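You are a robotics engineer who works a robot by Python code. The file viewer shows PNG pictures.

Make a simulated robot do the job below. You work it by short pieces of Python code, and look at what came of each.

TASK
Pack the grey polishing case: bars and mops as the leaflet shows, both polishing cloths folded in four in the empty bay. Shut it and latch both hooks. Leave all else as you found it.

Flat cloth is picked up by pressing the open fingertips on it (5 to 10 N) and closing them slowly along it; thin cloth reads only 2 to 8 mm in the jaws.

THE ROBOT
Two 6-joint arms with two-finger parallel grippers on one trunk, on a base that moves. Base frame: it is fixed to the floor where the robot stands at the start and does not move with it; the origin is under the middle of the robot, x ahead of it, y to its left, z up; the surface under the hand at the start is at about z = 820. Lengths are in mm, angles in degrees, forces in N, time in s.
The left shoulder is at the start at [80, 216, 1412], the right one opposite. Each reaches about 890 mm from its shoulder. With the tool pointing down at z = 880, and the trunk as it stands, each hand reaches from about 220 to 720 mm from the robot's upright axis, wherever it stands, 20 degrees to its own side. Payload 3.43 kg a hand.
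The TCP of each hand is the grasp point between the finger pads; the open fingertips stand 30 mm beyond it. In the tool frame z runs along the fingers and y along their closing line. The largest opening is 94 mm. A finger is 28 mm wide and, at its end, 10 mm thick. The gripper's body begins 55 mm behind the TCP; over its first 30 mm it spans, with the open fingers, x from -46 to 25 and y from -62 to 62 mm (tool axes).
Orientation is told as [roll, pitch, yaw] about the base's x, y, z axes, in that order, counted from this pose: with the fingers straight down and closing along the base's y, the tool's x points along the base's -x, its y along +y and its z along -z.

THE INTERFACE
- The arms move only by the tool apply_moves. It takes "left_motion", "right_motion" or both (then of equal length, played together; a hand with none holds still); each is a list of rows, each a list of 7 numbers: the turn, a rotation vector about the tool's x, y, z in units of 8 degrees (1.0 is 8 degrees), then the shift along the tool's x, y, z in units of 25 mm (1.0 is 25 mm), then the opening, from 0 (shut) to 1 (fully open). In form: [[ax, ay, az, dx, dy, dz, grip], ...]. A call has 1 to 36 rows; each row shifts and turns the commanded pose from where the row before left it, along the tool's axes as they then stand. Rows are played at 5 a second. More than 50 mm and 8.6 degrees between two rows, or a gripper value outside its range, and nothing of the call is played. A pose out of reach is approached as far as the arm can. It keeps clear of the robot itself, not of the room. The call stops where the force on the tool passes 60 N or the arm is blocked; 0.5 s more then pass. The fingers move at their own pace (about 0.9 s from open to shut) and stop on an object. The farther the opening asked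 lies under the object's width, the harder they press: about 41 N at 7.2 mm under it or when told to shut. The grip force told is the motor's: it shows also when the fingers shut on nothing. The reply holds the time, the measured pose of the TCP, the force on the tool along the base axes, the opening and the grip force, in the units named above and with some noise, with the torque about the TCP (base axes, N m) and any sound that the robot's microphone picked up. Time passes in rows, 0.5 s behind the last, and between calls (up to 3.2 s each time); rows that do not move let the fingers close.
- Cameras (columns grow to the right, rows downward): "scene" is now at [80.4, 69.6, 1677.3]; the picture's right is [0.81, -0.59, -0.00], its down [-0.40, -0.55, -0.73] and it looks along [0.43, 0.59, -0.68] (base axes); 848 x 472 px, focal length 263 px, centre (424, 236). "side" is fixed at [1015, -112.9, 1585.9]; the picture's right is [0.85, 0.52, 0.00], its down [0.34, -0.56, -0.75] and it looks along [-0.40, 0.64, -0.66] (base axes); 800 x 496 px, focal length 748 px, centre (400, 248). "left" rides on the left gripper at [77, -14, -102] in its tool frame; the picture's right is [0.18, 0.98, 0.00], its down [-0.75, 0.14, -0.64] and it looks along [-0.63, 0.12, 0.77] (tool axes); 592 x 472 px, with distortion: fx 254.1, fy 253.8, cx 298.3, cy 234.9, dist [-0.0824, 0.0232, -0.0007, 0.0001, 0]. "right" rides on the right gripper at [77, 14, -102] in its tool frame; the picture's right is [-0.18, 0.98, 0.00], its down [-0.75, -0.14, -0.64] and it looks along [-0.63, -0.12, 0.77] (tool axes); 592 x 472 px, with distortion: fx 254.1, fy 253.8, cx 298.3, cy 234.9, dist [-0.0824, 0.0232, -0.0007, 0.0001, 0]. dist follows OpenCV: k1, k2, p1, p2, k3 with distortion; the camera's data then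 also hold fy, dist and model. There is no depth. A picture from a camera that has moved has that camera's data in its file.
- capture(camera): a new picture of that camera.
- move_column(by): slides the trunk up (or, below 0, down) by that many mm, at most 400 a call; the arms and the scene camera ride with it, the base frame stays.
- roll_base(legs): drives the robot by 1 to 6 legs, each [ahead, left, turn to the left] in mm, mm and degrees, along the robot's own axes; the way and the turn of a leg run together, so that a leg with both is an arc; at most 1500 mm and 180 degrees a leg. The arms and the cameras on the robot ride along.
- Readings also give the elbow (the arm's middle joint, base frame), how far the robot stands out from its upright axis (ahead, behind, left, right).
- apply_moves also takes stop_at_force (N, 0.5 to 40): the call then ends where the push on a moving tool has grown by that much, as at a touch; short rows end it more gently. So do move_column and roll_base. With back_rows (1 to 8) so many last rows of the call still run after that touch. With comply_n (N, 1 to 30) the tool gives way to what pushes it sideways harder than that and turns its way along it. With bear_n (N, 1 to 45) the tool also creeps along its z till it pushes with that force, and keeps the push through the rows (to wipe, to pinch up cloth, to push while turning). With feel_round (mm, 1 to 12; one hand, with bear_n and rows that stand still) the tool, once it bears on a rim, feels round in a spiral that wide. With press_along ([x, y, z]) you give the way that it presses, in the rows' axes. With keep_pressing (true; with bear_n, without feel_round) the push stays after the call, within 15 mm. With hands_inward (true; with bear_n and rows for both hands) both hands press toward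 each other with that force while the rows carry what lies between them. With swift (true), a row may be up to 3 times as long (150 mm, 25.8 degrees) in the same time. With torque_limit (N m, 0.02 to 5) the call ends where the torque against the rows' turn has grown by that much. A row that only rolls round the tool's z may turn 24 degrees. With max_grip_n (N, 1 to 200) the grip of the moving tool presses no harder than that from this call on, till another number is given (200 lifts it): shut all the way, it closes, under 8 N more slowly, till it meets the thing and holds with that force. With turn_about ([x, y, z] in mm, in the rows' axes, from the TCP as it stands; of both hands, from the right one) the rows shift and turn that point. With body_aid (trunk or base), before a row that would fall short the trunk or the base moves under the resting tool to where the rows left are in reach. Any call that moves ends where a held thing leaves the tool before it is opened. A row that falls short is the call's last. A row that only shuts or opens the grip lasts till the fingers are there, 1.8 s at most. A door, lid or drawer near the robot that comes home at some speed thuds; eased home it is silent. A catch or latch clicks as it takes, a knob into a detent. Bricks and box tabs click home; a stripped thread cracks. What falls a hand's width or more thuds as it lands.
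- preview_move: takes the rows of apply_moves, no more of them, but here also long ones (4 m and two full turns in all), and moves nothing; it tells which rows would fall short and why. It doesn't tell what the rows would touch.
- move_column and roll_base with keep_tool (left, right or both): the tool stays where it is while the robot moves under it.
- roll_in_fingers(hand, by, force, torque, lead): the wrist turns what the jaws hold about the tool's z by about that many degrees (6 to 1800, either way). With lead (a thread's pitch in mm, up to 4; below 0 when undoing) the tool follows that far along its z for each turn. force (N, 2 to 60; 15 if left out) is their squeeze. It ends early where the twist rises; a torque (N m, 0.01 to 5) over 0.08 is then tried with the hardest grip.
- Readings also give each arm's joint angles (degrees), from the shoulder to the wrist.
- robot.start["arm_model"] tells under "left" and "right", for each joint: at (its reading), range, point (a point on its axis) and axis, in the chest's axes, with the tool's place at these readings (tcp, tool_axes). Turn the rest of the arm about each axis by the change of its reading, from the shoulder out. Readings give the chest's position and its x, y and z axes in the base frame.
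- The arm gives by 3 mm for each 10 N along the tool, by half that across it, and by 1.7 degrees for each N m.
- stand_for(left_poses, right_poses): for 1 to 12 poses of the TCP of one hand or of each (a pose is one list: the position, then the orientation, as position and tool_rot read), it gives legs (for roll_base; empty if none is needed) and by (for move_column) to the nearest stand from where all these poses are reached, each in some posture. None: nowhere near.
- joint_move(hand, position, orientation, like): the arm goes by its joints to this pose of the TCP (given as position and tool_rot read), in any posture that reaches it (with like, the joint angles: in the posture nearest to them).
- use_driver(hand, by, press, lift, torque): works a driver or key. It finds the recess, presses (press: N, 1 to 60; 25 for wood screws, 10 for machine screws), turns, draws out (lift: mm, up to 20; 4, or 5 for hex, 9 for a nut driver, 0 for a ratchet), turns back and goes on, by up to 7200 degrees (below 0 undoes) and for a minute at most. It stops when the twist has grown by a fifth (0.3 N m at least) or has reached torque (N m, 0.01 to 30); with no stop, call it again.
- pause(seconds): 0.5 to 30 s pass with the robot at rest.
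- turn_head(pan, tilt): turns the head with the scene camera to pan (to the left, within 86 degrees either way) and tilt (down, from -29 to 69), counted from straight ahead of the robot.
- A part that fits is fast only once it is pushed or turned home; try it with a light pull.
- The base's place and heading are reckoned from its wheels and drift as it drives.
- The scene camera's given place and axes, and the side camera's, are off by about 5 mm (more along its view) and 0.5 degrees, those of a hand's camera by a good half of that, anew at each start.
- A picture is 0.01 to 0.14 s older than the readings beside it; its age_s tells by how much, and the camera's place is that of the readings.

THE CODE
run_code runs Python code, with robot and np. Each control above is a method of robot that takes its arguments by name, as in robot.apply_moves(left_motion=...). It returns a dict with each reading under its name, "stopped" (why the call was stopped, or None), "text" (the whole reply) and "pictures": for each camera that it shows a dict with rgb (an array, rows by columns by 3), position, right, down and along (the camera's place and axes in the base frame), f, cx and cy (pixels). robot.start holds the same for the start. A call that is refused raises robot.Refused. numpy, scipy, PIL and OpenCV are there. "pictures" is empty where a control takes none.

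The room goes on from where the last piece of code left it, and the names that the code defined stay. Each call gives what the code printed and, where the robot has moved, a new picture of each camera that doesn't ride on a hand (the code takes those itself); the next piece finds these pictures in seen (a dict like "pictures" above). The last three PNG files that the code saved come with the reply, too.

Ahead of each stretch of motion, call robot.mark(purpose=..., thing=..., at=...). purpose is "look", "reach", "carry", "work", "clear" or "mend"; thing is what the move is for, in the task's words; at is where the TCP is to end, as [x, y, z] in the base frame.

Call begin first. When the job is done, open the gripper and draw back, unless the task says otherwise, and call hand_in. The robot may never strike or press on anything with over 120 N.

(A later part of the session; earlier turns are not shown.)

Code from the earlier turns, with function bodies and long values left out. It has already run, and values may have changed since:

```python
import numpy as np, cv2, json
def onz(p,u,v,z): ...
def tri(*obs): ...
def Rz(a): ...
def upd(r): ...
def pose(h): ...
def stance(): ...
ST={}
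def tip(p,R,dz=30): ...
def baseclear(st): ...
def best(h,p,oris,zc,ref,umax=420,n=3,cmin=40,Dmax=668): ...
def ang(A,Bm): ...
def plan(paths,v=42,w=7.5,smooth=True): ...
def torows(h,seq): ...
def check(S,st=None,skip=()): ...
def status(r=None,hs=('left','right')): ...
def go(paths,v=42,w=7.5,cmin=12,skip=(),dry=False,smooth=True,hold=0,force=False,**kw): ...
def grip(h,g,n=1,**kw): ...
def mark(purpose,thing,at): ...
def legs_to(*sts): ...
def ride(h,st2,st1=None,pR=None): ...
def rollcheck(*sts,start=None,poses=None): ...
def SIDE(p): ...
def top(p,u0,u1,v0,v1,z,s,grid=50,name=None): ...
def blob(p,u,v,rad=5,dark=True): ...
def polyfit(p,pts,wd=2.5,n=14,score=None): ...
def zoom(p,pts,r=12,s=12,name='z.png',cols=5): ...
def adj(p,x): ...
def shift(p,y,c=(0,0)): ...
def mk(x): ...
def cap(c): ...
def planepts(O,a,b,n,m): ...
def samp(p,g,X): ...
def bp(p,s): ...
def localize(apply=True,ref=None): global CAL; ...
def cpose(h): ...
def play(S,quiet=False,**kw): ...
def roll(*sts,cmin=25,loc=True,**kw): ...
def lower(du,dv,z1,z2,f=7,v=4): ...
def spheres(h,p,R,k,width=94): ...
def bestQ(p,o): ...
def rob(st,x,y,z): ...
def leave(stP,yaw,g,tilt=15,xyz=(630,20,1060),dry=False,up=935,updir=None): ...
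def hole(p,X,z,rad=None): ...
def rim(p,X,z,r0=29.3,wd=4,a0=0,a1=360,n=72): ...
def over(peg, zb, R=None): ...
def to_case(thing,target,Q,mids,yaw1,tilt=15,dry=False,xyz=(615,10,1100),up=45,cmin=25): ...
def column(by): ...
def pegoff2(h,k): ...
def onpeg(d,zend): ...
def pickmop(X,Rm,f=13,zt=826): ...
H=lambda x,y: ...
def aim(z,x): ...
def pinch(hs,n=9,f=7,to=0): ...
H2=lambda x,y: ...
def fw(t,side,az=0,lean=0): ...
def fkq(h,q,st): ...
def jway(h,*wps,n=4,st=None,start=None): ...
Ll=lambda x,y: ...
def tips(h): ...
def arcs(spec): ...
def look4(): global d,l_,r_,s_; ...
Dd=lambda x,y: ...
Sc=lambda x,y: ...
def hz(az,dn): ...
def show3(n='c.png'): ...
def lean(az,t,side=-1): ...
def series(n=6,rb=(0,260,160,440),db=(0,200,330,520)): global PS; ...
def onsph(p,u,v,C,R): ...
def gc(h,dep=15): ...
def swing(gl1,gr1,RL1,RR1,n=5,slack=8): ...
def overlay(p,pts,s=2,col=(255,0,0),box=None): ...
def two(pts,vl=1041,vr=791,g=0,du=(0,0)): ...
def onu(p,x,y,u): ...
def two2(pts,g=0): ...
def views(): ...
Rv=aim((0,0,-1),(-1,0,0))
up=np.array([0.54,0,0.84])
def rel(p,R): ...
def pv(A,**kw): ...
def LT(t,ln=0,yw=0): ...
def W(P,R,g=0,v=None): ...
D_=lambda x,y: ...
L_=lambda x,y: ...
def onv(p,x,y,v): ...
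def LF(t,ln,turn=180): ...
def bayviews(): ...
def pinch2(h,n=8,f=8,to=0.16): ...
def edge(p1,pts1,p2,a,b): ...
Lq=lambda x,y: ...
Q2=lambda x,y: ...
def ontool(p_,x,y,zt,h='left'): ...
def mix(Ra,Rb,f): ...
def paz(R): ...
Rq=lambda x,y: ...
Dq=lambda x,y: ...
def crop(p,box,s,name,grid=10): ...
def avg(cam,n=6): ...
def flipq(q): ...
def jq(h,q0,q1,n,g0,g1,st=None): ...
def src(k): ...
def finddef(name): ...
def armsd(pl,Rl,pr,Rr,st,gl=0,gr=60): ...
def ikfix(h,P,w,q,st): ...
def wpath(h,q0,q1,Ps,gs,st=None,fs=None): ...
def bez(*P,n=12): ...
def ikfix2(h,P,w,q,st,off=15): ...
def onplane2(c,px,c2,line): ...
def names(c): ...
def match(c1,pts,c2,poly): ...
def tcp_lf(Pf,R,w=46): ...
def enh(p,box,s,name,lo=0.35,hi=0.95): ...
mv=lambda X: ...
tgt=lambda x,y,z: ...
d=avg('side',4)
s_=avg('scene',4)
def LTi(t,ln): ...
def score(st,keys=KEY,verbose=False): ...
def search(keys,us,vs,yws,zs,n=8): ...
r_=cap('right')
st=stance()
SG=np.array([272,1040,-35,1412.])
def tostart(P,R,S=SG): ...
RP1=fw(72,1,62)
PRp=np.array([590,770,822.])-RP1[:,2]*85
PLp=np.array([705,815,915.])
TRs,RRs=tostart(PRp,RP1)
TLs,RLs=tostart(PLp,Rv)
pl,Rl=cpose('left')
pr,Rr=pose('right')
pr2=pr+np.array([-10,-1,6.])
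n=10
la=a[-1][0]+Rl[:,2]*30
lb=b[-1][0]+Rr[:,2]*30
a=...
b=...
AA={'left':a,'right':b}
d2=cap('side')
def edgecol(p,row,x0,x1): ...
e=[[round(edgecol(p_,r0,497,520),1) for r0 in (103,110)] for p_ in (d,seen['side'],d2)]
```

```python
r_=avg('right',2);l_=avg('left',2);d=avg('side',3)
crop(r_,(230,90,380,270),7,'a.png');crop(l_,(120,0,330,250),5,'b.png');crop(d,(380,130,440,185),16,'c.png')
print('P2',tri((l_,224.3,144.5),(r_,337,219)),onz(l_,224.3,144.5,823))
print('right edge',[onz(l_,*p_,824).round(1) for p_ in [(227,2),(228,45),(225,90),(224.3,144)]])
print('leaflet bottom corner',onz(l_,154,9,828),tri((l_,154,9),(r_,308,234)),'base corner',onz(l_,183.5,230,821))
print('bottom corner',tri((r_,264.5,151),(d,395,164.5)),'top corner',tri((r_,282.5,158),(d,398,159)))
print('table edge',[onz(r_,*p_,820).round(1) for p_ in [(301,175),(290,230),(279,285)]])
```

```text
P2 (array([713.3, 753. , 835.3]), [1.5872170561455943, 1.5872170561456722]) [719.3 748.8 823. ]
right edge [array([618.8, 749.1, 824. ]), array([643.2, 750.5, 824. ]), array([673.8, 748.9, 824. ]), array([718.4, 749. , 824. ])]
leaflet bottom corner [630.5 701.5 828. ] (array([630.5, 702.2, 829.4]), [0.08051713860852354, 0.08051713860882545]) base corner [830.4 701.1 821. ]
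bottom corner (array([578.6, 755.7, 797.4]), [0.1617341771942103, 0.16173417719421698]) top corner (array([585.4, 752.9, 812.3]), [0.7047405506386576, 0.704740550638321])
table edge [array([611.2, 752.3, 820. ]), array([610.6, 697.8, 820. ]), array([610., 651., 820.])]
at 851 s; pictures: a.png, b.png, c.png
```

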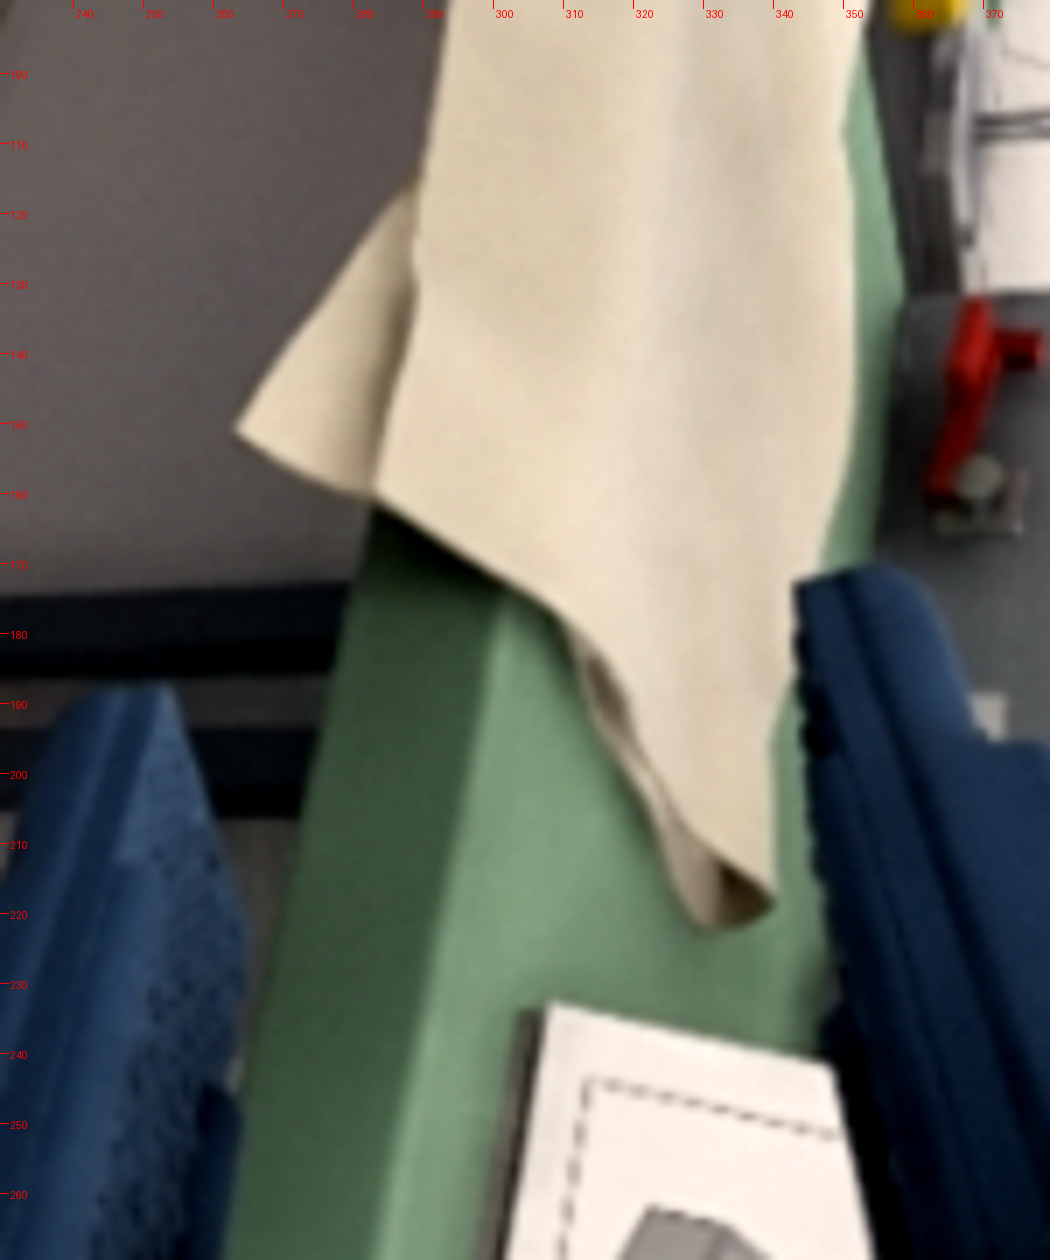

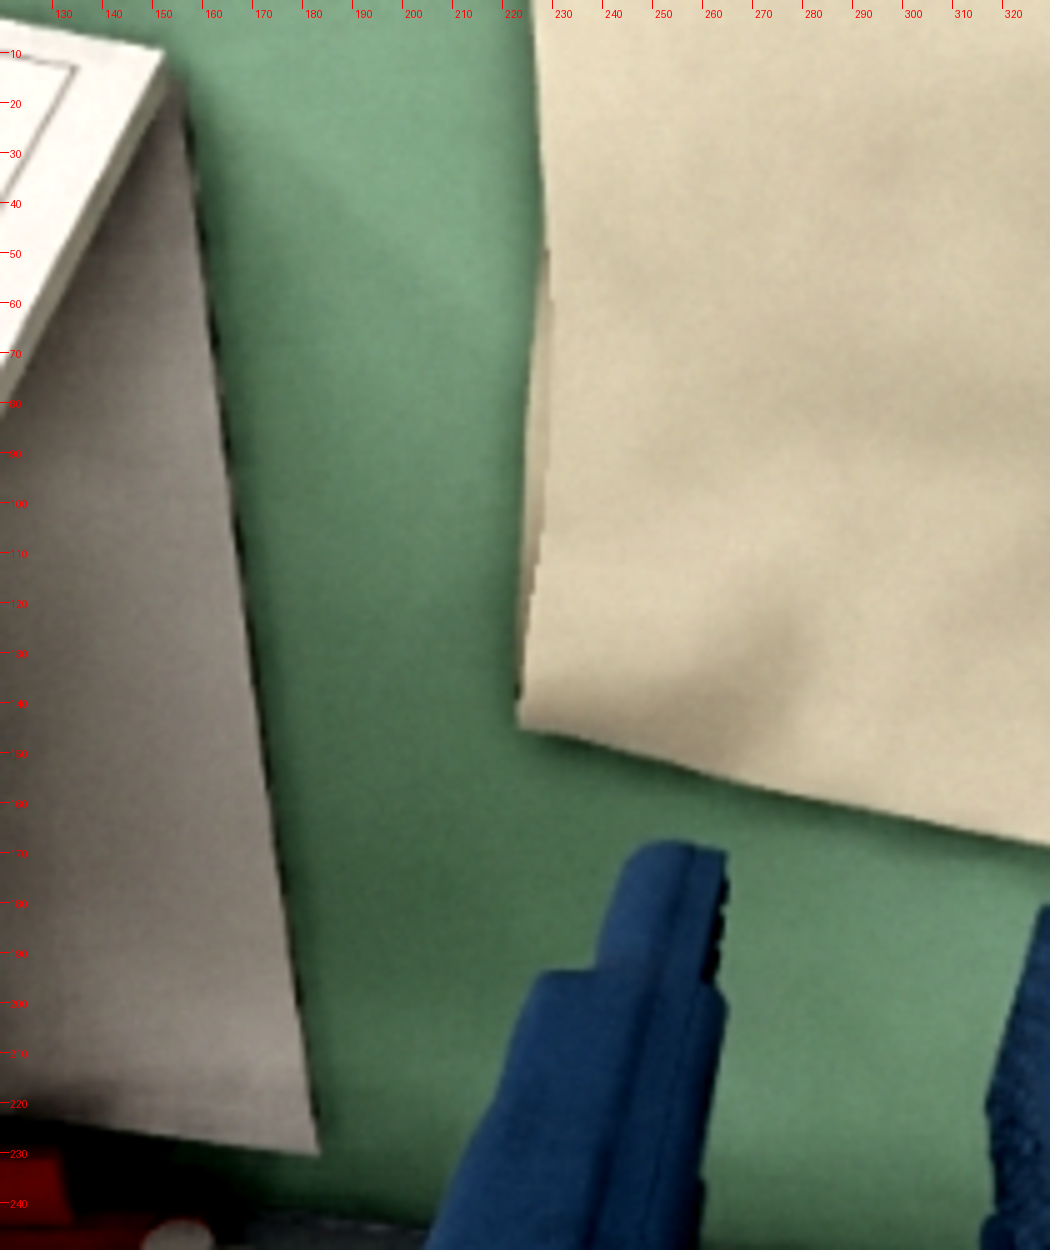

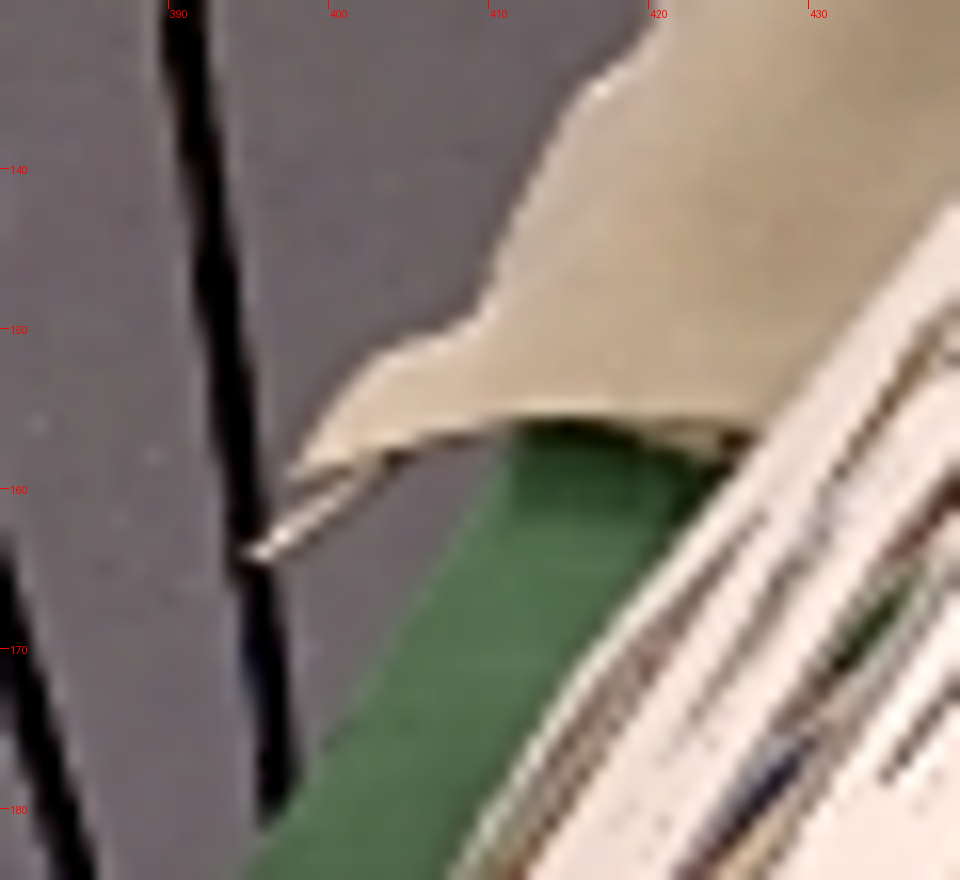

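```python
RP1=fw(73,1,62)
AA={'right':[W((574,718,824),RP1,0.6,14),W((589,742,813),RP1,0.6,10),W((593,762,813),RP1,0.6,7),W((593.5,780,814),RP1,0.6,6)],
    'left':[W((705,792,885),Rv,0.46,16),W((705,780,860),Rv,0.46,12),W((705,778,845),Rv,0.46,10),W((705,778,834),Rv,0.46,7)]}
go(AA,dry=True);t_=pv(AA);print(t_);assert 'every row' in t_
mark('reach','cream polishing cloth, end of the half-folded strip',AA['right'][-1][0])
go(AA,hold=1,cmin=5)
r_=cap('right');l_=cap('left');d=cap('side')
crop(r_,(200,90,420,300),5,'a.png');crop(l_,(170,0,420,300),4,'b.png');crop(d,(360,100,480,190),9,'c.png');
```

```text
check {'right': {'rows': 14, 'clear': (45, 'leaflet', 13), 'D': 654, 'bad': []}, 'left': {'rows': 14, 'clear': (9, 'leaflet', 9), 'D': 575, 'bad': []}, 'arms': 76}
every row is in reach
right [581.5 755.9 822.7] [ 73.2   0.1 -28. ] w 54.6 g 0.0 F [-0.7 -0.   4. ]
left [706.6 778.2 863.2] [0.1 0.1 0.1] w 43.0 g 0.1 F [-1.  -0.9  1.7]
t 854.6 stopped None stance [ 273.2 1038.3  -35.  1412.3]
  > left joints allow a turn about the tool's z of: [230.0, -110.0]
  > right joints allow a turn about the tool's z of: [200.0, -140.0]
  > stops so far: 1
at 855 s; pictures: scene, side, a.png, b.png, c.png
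```

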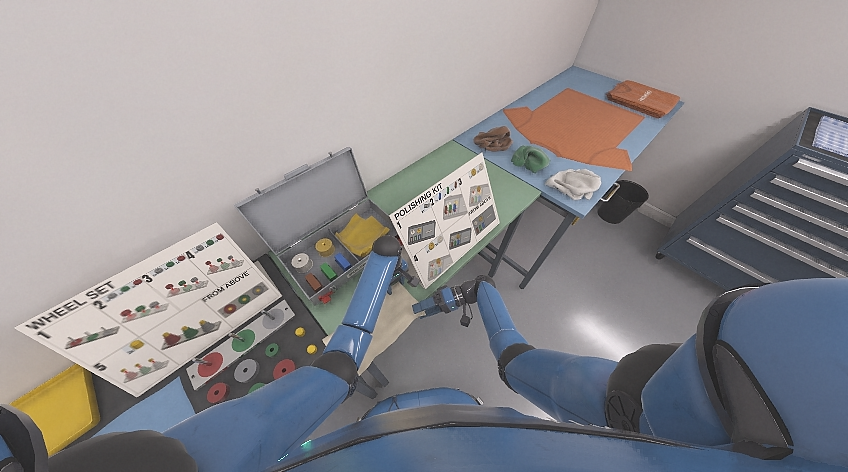

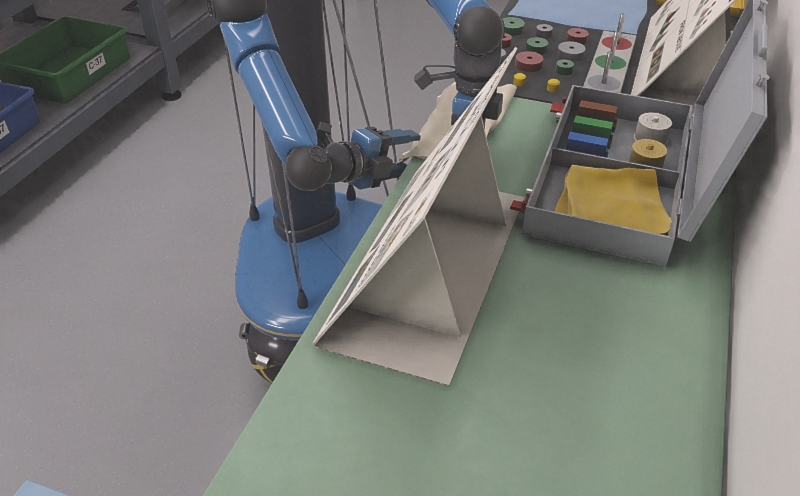

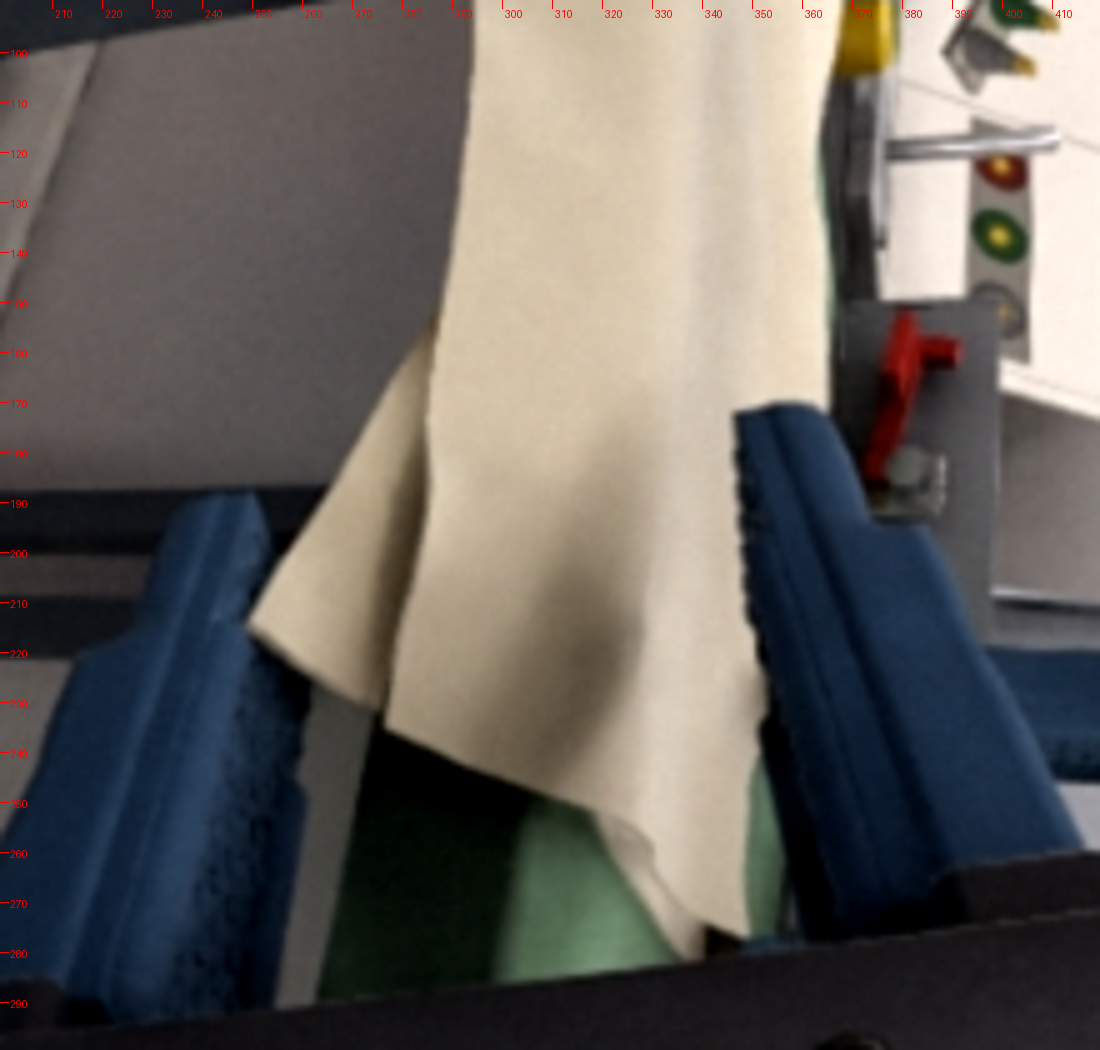

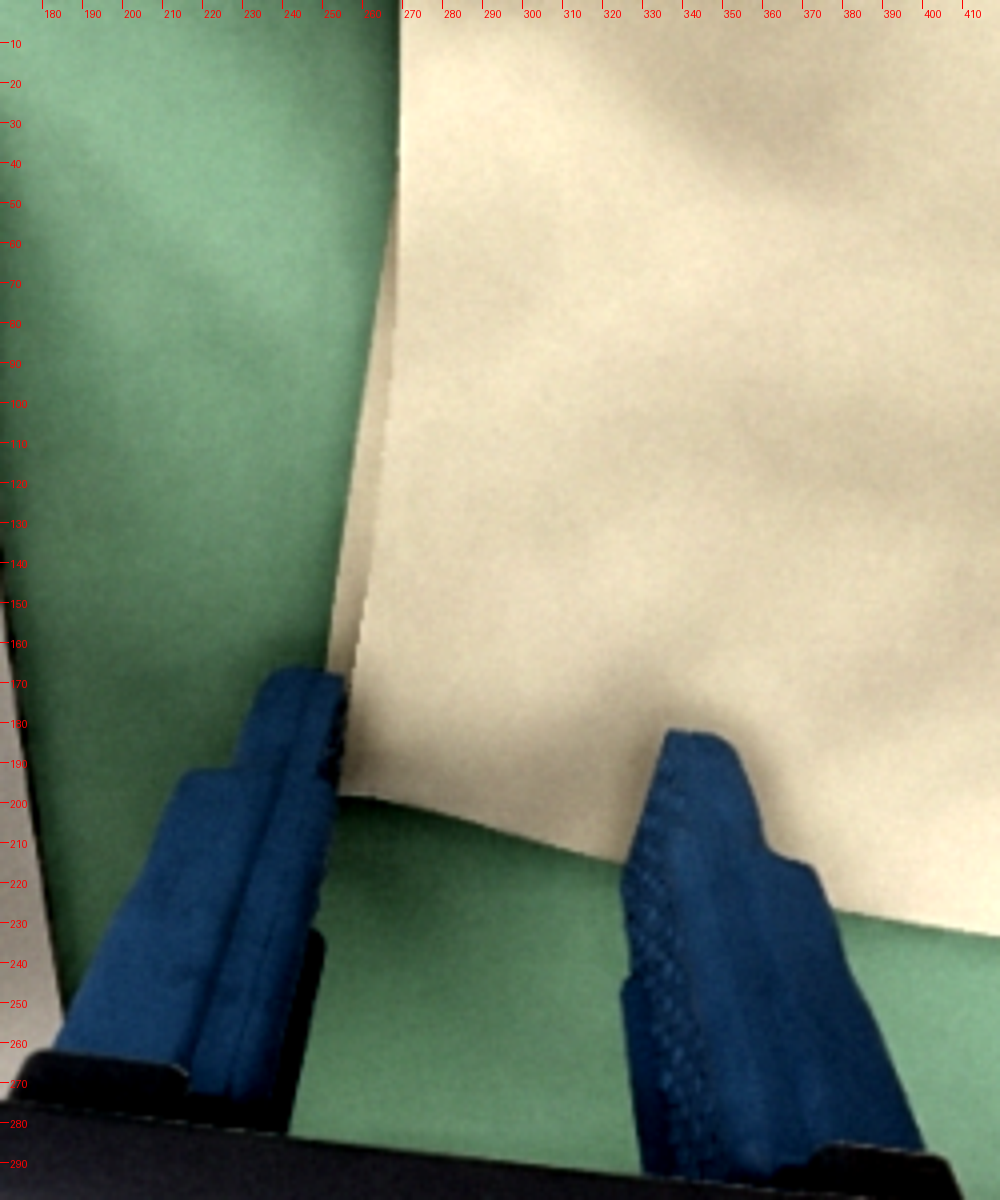

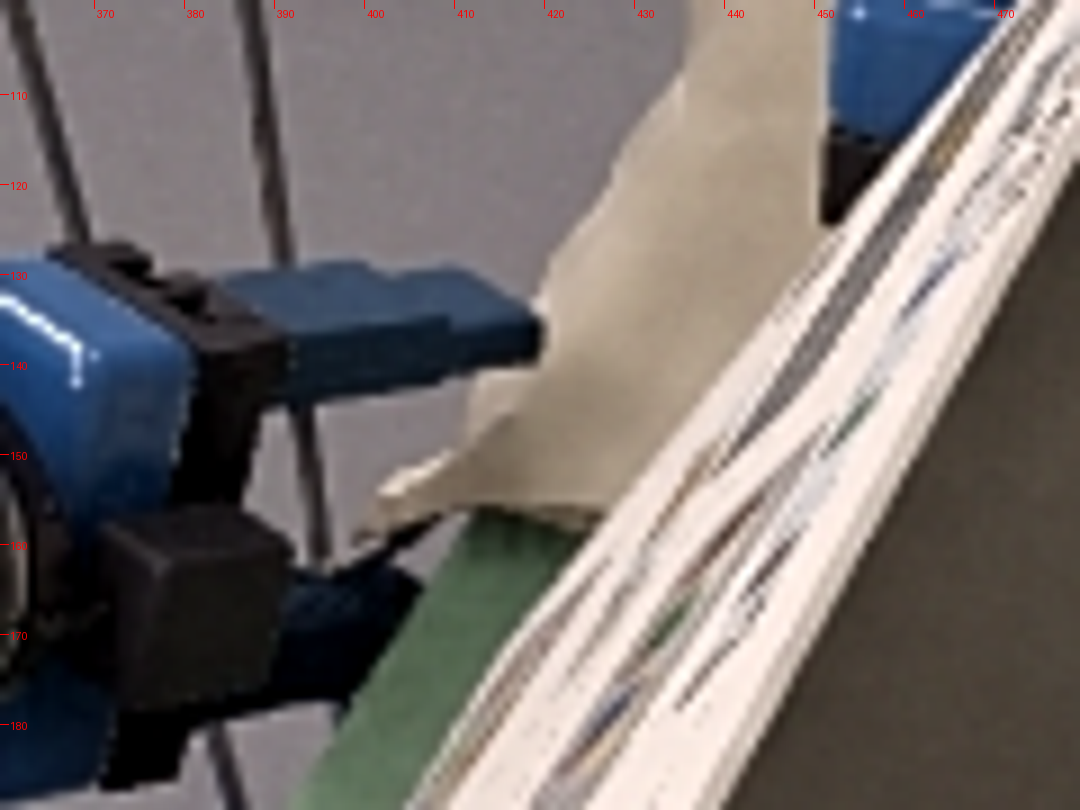

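```python
p,R=cpose('right')
mark('reach','cream polishing cloth, end of the half-folded strip',p+up*6)
go({'right':[(p+np.array([-.5,0,2.]),R,0.42,1.1),(p+np.array([-1,0,5.]),R,0.2,1.1),(p+np.array([-1,0,6.]),R,0.0,0.6)],
    'left':[W((705,781,832),Rv,0.46,3),W((705,783,829),Rv,0.46,3),W((705,783,827),Rv,0.46,3)]},hold=3,smooth=False,cmin=5)
r_=cap('right');crop(r_,(200,90,420,300),5,'a.png')
r=pinch2('left',n=7,f=8,to=0.16)
l_=cap('left');crop(l_,(170,0,420,300),4,'b.png');r_=cap('right');crop(r_,(200,90,420,300),5,'c.png');
```

```text
right [579.  755.1 828.8] [ 73.1   0.1 -27.8] w 4.9 g 31.0 F [-3.5  0.3  3.5]
left [706.1 783.3 856.6] [0.1 0.1 0.1] w 43.0 g 0.1 F [0.3 1.  0.5]
t 856.7 stopped None stance [ 272.5 1038.3  -35.  1412.3]
  > left joints allow a turn about the tool's z of: [230.0, -110.0]
  > right joints allow a turn about the tool's z of: [200.0, -140.0]
  > stops so far: 1
left [705.9 782.8 853. ] [-0.5  0.  -0. ] w 14.2 g 2.0 F [ 0.1 -1.9  6.9]
t 860.6 stopped None stance [ 271.9 1038.7  -35.  1412.4]
  > left joints allow a turn about the tool's z of: [230.0, -110.0]
  > stops so far: 1
left [705.8 783.4 853. ] [-0.1  0.2 -0. ] w 2.3 g 12.4 F [-2.1  2.   7.3]
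t 866.4 stopped None stance [ 272.  1038.9  -35.  1412.3]
  > left joints allow a turn about the tool's z of: [230.0, -110.0]
  > stops so far: 1
at 866 s; pictures: scene, side, a.png, b.png, c.png
```

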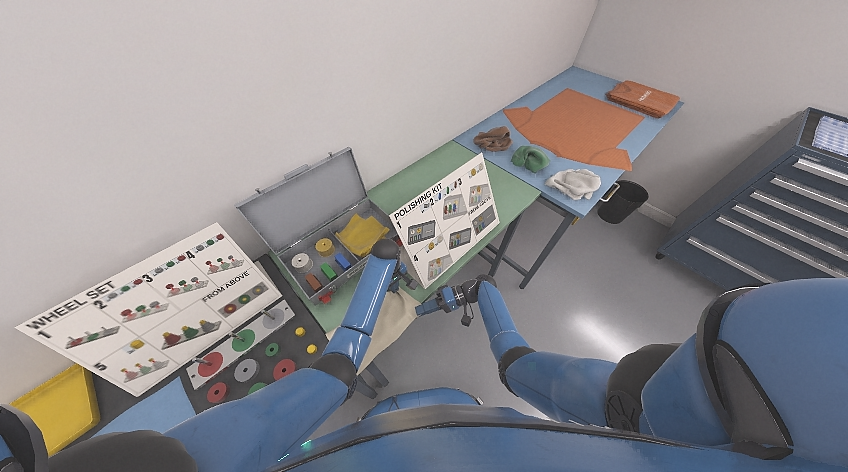

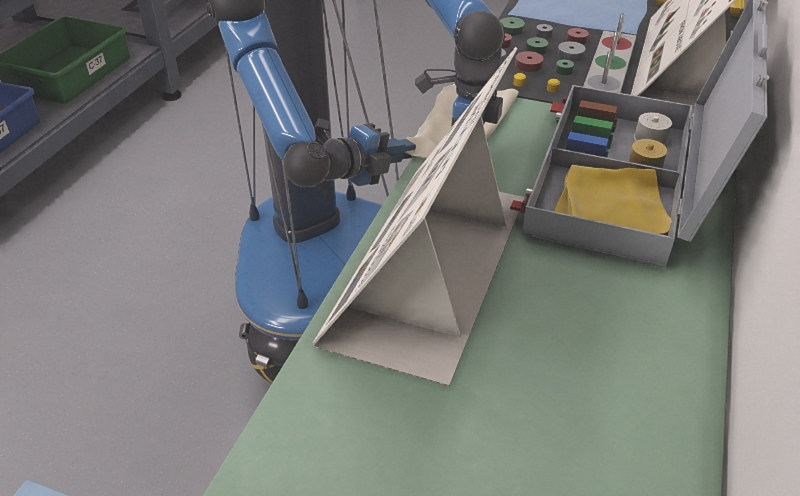

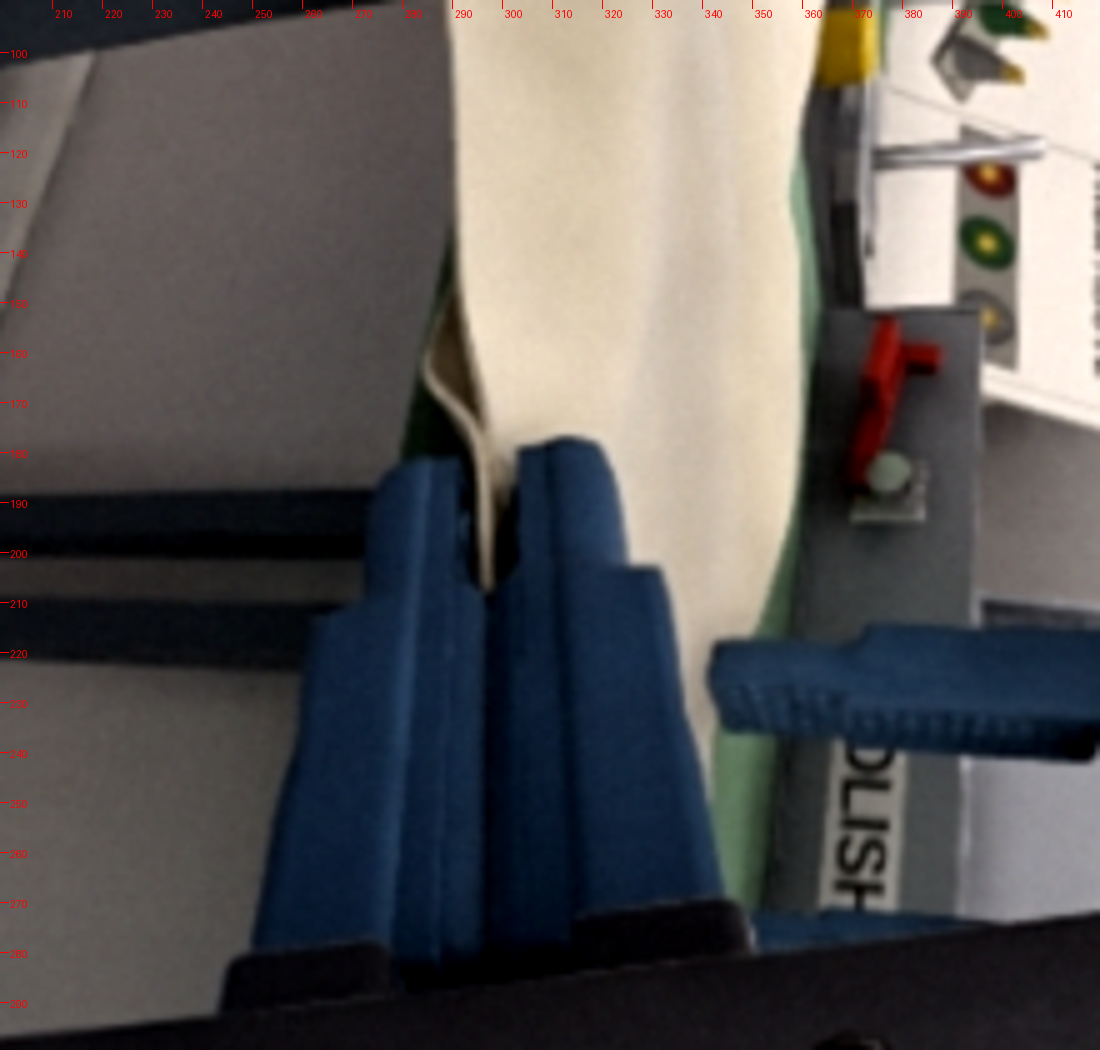

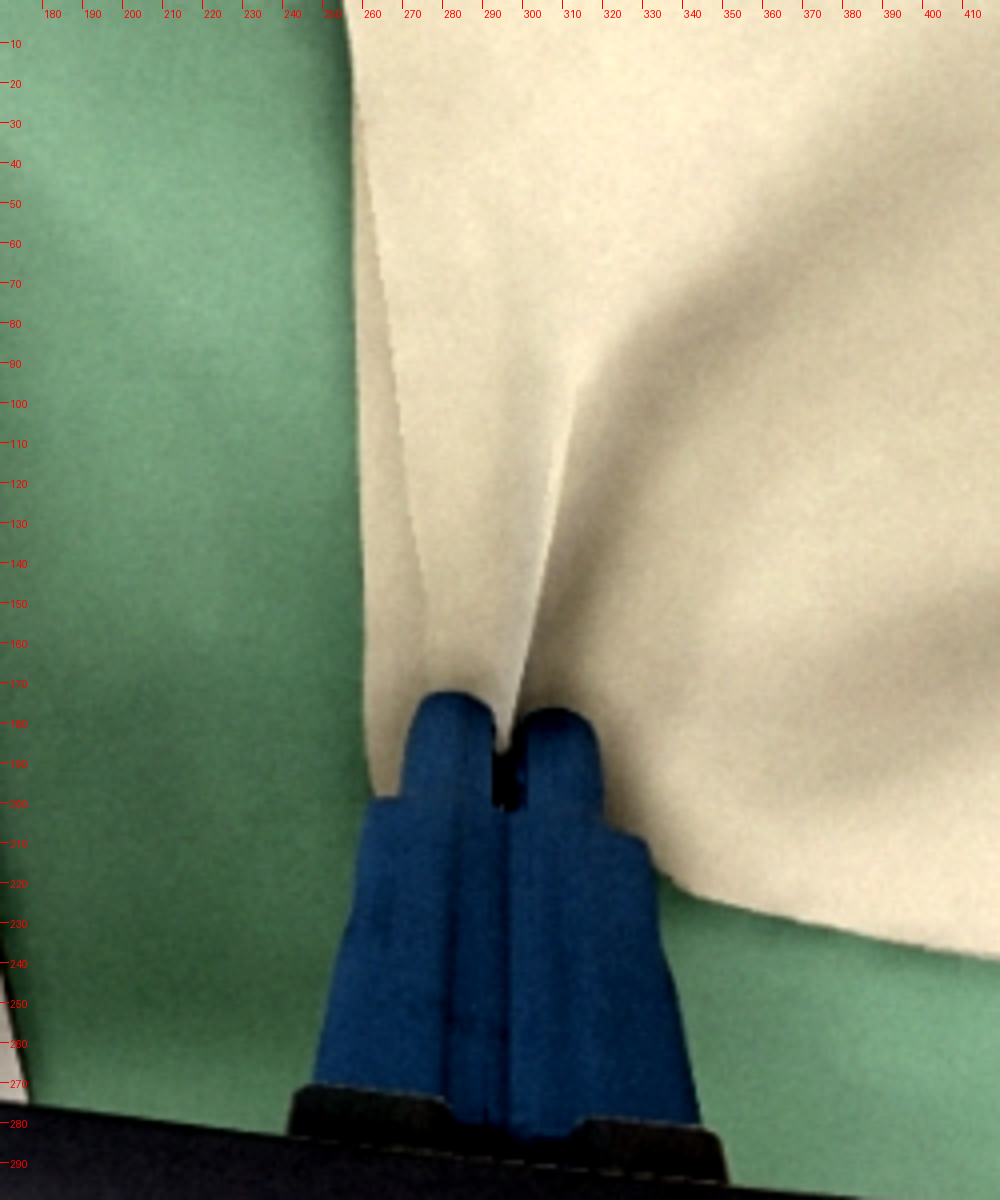

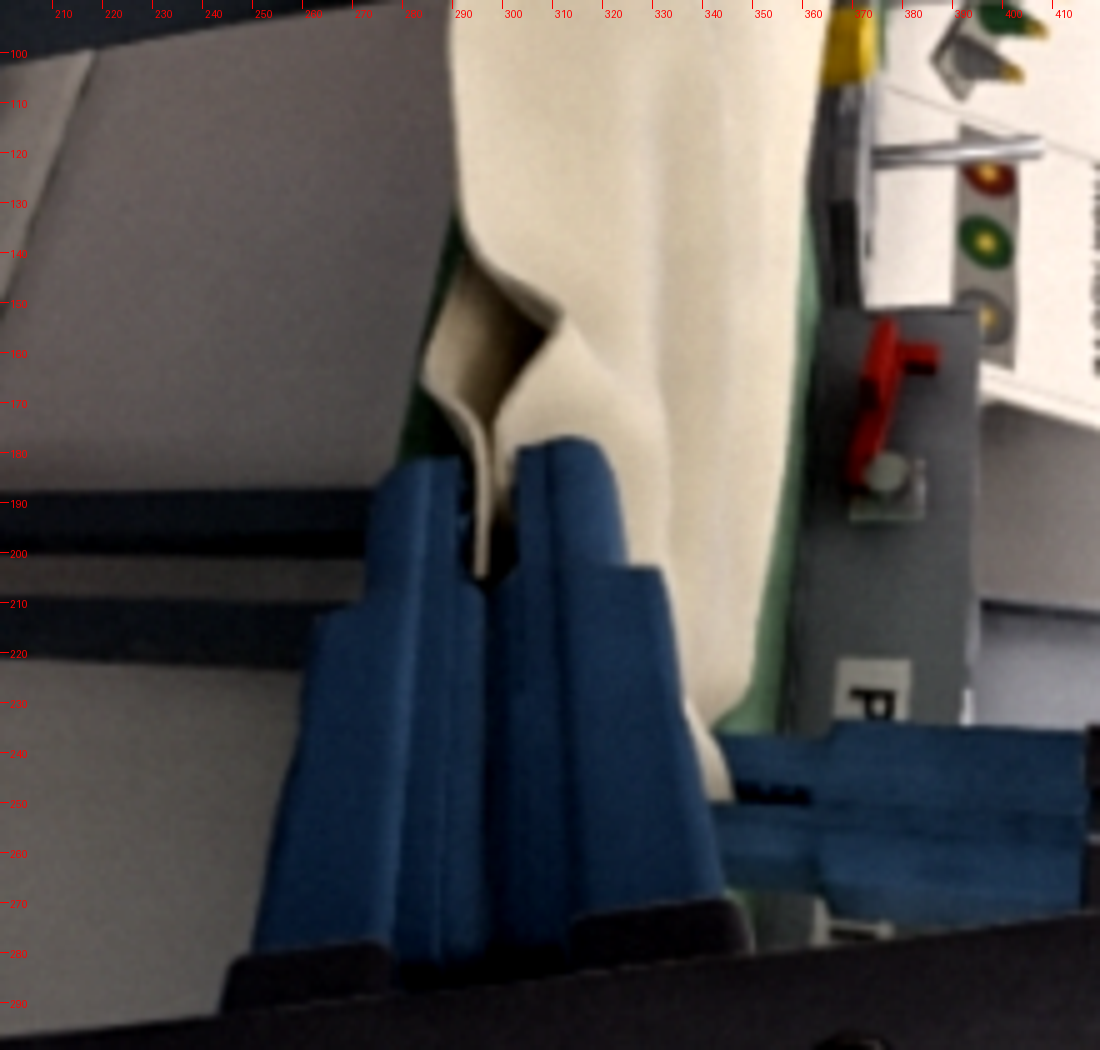

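```python
r=upd(robot.pause(seconds=0.5));print([ST[k] for k in('left_gripper_width','left_grasp_force','right_gripper_width','right_grasp_force')]);print(r['text'])
l_=avg('left',2);crop(l_,(240,120,360,240),9,'b.png');
```

```text
[2.3, 12.6, 4.8, 30.4]
clock: 866.9
left_position: [524.8, 928.1, 853.0]
left_tool_rot: [-0.1, 0.2, 15.0]
left_wrist_force: [-2.5, 1.1, 7.1]
left_mean force: [-2.4, 1.27, 7.12]
left_ft_torque: [-0.04, -0.14, 0.04]
left_gripper_width: 2.3
left_grasp_force: 12.6
left_joint angles: [-22.5, 16.4, 0.0, 77.2, 0.3, -93.6, 57.5]
left_elbow: [291.0, 1144.0, 1075.0]
right_position: [409.5, 868.1, 829.2]
right_tool_rot: [73.1, 0.0, -12.9]
right_wrist_force: [-2.9, -1.1, 3.8]
right_mean force: [-2.96, -1.16, 3.81]
right_ft_torque: [-0.49, 0.06, 0.2]
right_gripper_width: 4.8
right_grasp_force: 30.4
right_joint angles: [5.6, 8.3, 0.0, 56.1, 69.2, -93.7, -28.1]
right_elbow: [122.0, 794.0, 1059.0]
trunk travel left (down, up): [-744.0, 96.0]
robot x, y, heading: [37.5, 1062.1, -19.8]
stands out: [550.0, 380.0, 350.0, 370.0]
chest position: [39.6, 1062.4, 1412.3]
chest axes: [[0.9396, -0.3423, 0.0008], [0.3423, 0.9396, 0.0003], [-0.0009, 0.0, 1.0]]
head pan, tilt: [-7.9, 54.0]
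stops so far: 1
at 867 s; pictures: scene, side, b.png
```

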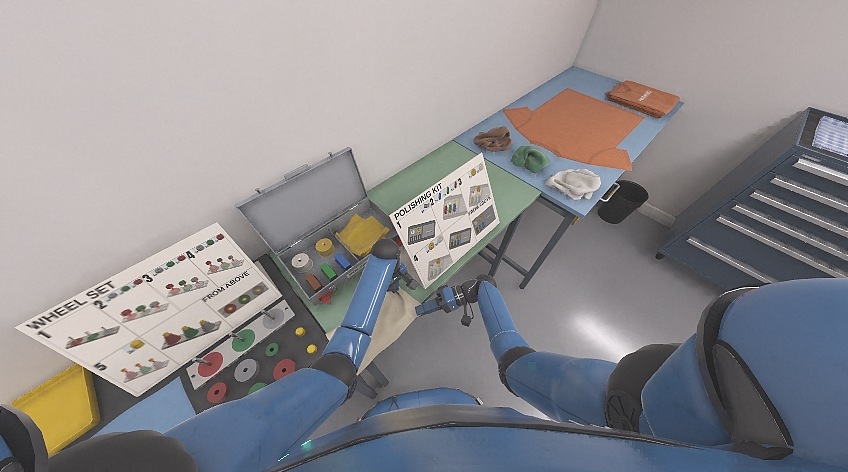

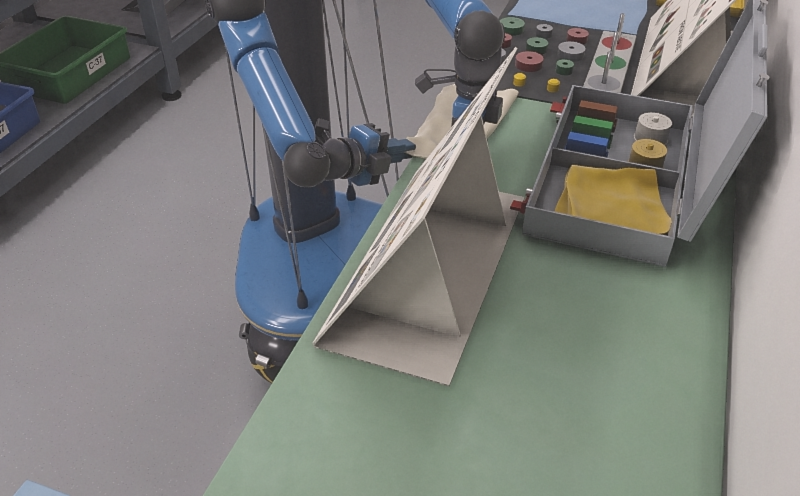

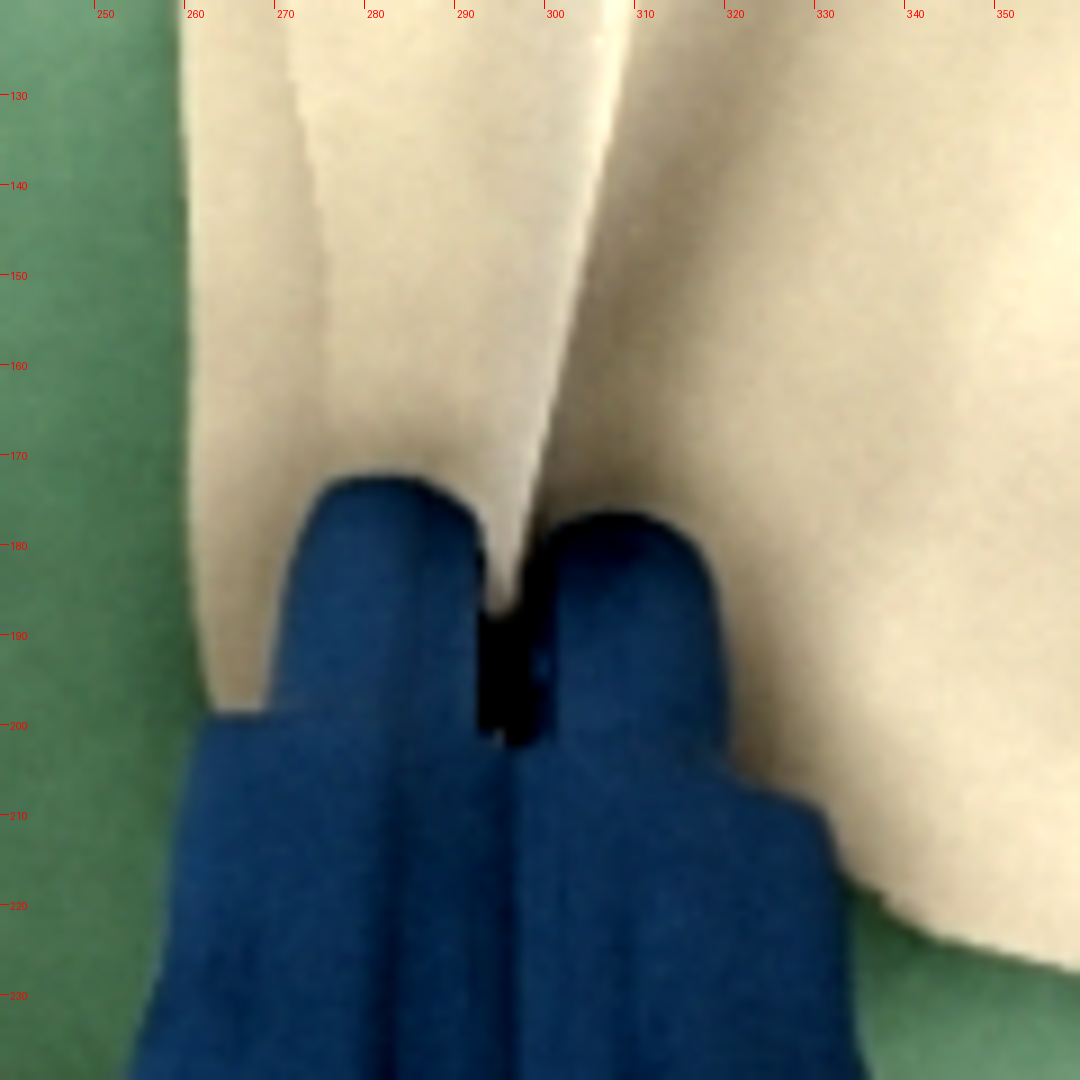

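```python
st=stance();print(tips('left'),tips('right'))
Rr0=cpose('right')[1]
KC=[((706,785,838),LT(0,1),(595,783,838),mix(Rr0,LT(30,-45),.2)),
    ((712,798,895),LT(2,10),(603,797,898),LT(30,-45)),
    ((735,815,1000),LT(4,26),(627,815,1004),LT(37,-5)),
    ((770,815,1100),LT(8,42),(662,815,1104),LT(42,25)),
    ((810,815,1172),LT(10,52),(702,815,1176),LT(44,42)),
    ((900,818,1185),LT(8,52),(792,818,1189),LT(42,42)),
    ((1010,824,1180),LT(4,50),(902,824,1184),LT(38,40))]
print(score(st,KC,verbose=True))
def toA(K,vs,g=(0,0)):
    return {'left':[W(k[0],k[1],g[0],v) for k,v in zip(K,vs)],'right':[W(k[2],k[3],g[1],v) for k,v in zip(K,vs)]}
AC=toA(KC,[5,12,20,24,24,24,18])
go(AC,dry=True,w=7);print(pv(AC,w=7))
def KLay(u=1010,sp=108):
    o=[]
    for v,z,tl,ll,tr,lr in [(822,1122,4,46,38,40),(806,1104,4,45,38,40),(780,1086,4,44,38,42),(745,1055,4,42,38,44),(715,1020,4,40,37,46),(706,985,4,40,37,47),(712,945,4,40,37,46),(730,908,4,39,37,43),(750,881,4,38,37,40),(767,866,4,37,37,37)]:
        o.append(((u,v,z-3),LT(tl,ll),(u-sp,v,z),LT(tr,lr)))
    return o
for zt in (1412,1352,1322,1292):
    print(zt,round(score(np.r_[st[:3],zt],KLay(),verbose=zt in(1352,1322))))
```

```text
[705.7 783.3 823. ] [592.5 780.  820. ]
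59 [-22.  16.   0.  81.   1. -96.  57.] 566 {'leaflet': 18} [  4.   4.   0.  69.  67. -93. -24.] 604 {'leaflet': 47}
36 [-19.  10.   0.  99.   4. -99.  55.] 500 {'leaflet': 48} [ -4.  -6.   0. 102.  52. -87. -17.] 488 {}
18 [  -9.    7.    0.  119.   16. -103.   52.] 413 {} [-31.  -8.   0. 131.   6. -86.  -0.] 351 {}
20 [  -1.   10.    0.  128.   28. -102.   54.] 368 {} [-49.   3.   0. 134. -28. -96. -10.] 336 {}
20 [   6.   17.    0.  128.   37. -101.   56.] 366 {} [-54.  14.   0. 129. -43. -97. -23.] 361 {}
23 [  13.   28.    0.  111.   43. -101.   50.] 448 {} [-51.  27.   0. 111. -41. -94. -21.] 447 {}
27 [ 18.  44.   0.  82.  46. -98.  37.] 564 {} [-48.  44.   0.  81. -39. -87. -13.] 565 {}
22.924770688687325
check {'left': {'rows': 36, 'clear': (15, 'leaflet', 0), 'D': 578, 'bad': []}, 'right': {'rows': 36, 'clear': (47, 'leaflet', 2), 'D': 634, 'bad': []}, 'arms': 18}
every row is in reach
1412 -999
27 [  16.   45.    0.   81.   42. -100.   38.] 566 {} [-48.  43.   0.  81. -39. -87. -13.] 565 {}
27 [ 15.  45.   0.  78.  40. -97.  37.] 575 {} [-46.  41.   0.  81. -38. -84. -13.] 565 {}
27 [ 12.  46.   0.  74.  38. -94.  36.] 588 {} [-44.  39.   0.  81. -39. -81. -14.] 566 {}
27 [  8.  47.   0.  67.  34. -88.  35.] 609 {'lid': 55} [-41.  36.   0.  79. -39. -75. -14.] 571 {}
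23 [  5.  49.   0.  57.  32. -81.  33.] 633 {'lid': 50} [-39.  35.   0.  75. -40. -70. -13.] 584 {'leaflet': 40}
23 [  5.  49.   0.  51.  32. -76.  31.] 646 {'lid': 44} [-38.  34.   0.  71. -42. -65.  -9.] 598 {'leaflet': 33}
23 [  5.  48.   0.  45.  34. -71.  27.] 657 {'lid': 36} [-38.  33.   0.  65. -44. -61.  -4.] 614 {'leaflet': 45}
24 [  6.  47.   0.  41.  34. -67.  23.] 663 {'lid': 30} [-39.  33.   0.  59. -44. -58.   2.] 629 {}
25 [  8.  46.   0.  39.  34. -66.  20.] 666 {'lid': 25} [-41.  34.   0.  54. -44. -55.   7.] 640 {}
26 [  9.  45.   0.  39.  34. -66.  18.] 666 {'lid': 22} [-42.  35.   0.  51. -42. -54.  10.] 645 {}
1352 4
27 [  16.   48.    0.   82.   42. -103.   40.] 563 {} [-48.  46.   0.  82. -39. -90. -15.] 561 {}
27 [  15.   48.    0.   80.   40. -100.   39.] 571 {} [-46.  44.   0.  83. -38. -87. -15.] 560 {}
27 [ 12.  48.   0.  76.  38. -97.  39.] 583 {} [-44.  41.   0.  83. -38. -84. -16.] 560 {}
27 [  8.  49.   0.  69.  34. -91.  37.] 604 {'lid': 55} [-41.  38.   0.  82. -38. -79. -17.] 563 {}
23 [  5.  50.   0.  60.  32. -85.  36.] 626 {'lid': 50} [-39.  36.   0.  78. -40. -74. -16.] 574 {'leaflet': 40}
23 [  5.  50.   0.  55.  32. -80.  33.] 638 {'lid': 44} [-38.  34.   0.  75. -41. -69. -13.] 586 {'leaflet': 33}
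23 [  5.  48.   0.  51.  33. -75.  30.] 647 {'lid': 36} [-38.  33.   0.  70. -42. -65.  -8.] 601 {'leaflet': 45}
24 [  6.  46.   0.  48.  33. -73.  26.] 651 {'lid': 30} [-39.  33.   0.  65. -42. -62.  -2.] 615 {}
25 [  8.  45.   0.  47.  33. -71.  24.] 653 {'lid': 25} [-41.  33.   0.  61. -41. -60.   2.] 625 {}
26 [  9.  43.   0.  47.  32. -71.  22.] 653 {'lid': 22} [-42.  34.   0.  58. -40. -59.   5.] 630 {}
1322 17
1292 20
at 867 s; pictures: scene, side
```

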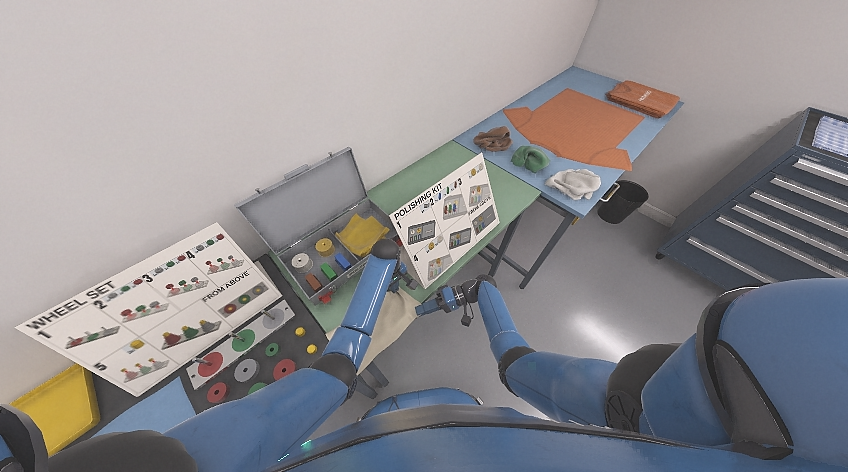

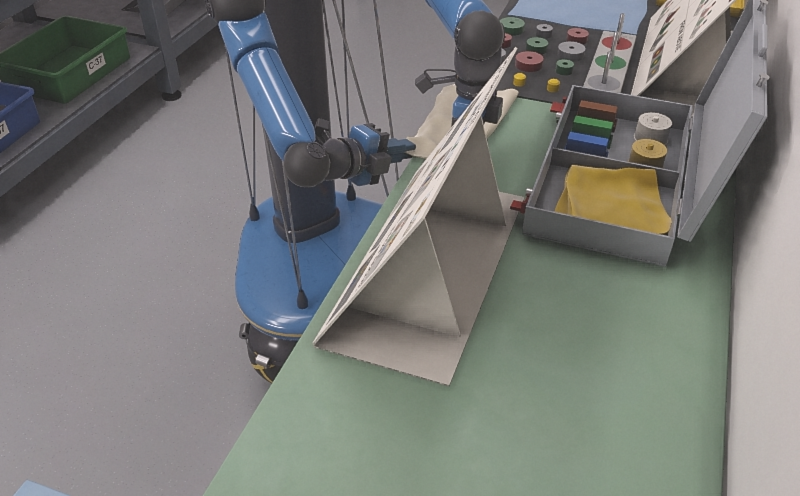

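```python
AC=toA(KC[:3],[5,12,18])
mark('carry','cream polishing cloth',tip(np.array([902,824,1215.]),LT(38,40)))
go(AC,w=7,cmin=8)
show3()
crop(d,(380,0,580,200),5,'b.png');crop(l_,(180,20,420,260),4,'a.png');
```

```text
left [ 733.1  828.2 1023.2] [-25.9  -3.8   1.7] w 2.3 g 12.6 F [-0.7 -1.2  1.8]
right [ 610.1  813.3 1027.7] [  6.5 -36.8  -4. ] w 4.5 g 29.7 F [-0.3 -1.8 -2.1]
t 871.3 stopped None stance [ 273.3 1038.4  -35.  1412.3]
  > left joints allow a turn about the tool's z of: [220.0, -120.0]
  > right joints allow a turn about the tool's z of: [170.0, -170.0]
  > stops so far: 1
at 872 s; pictures: scene, side, c.png, b.png, a.png
```

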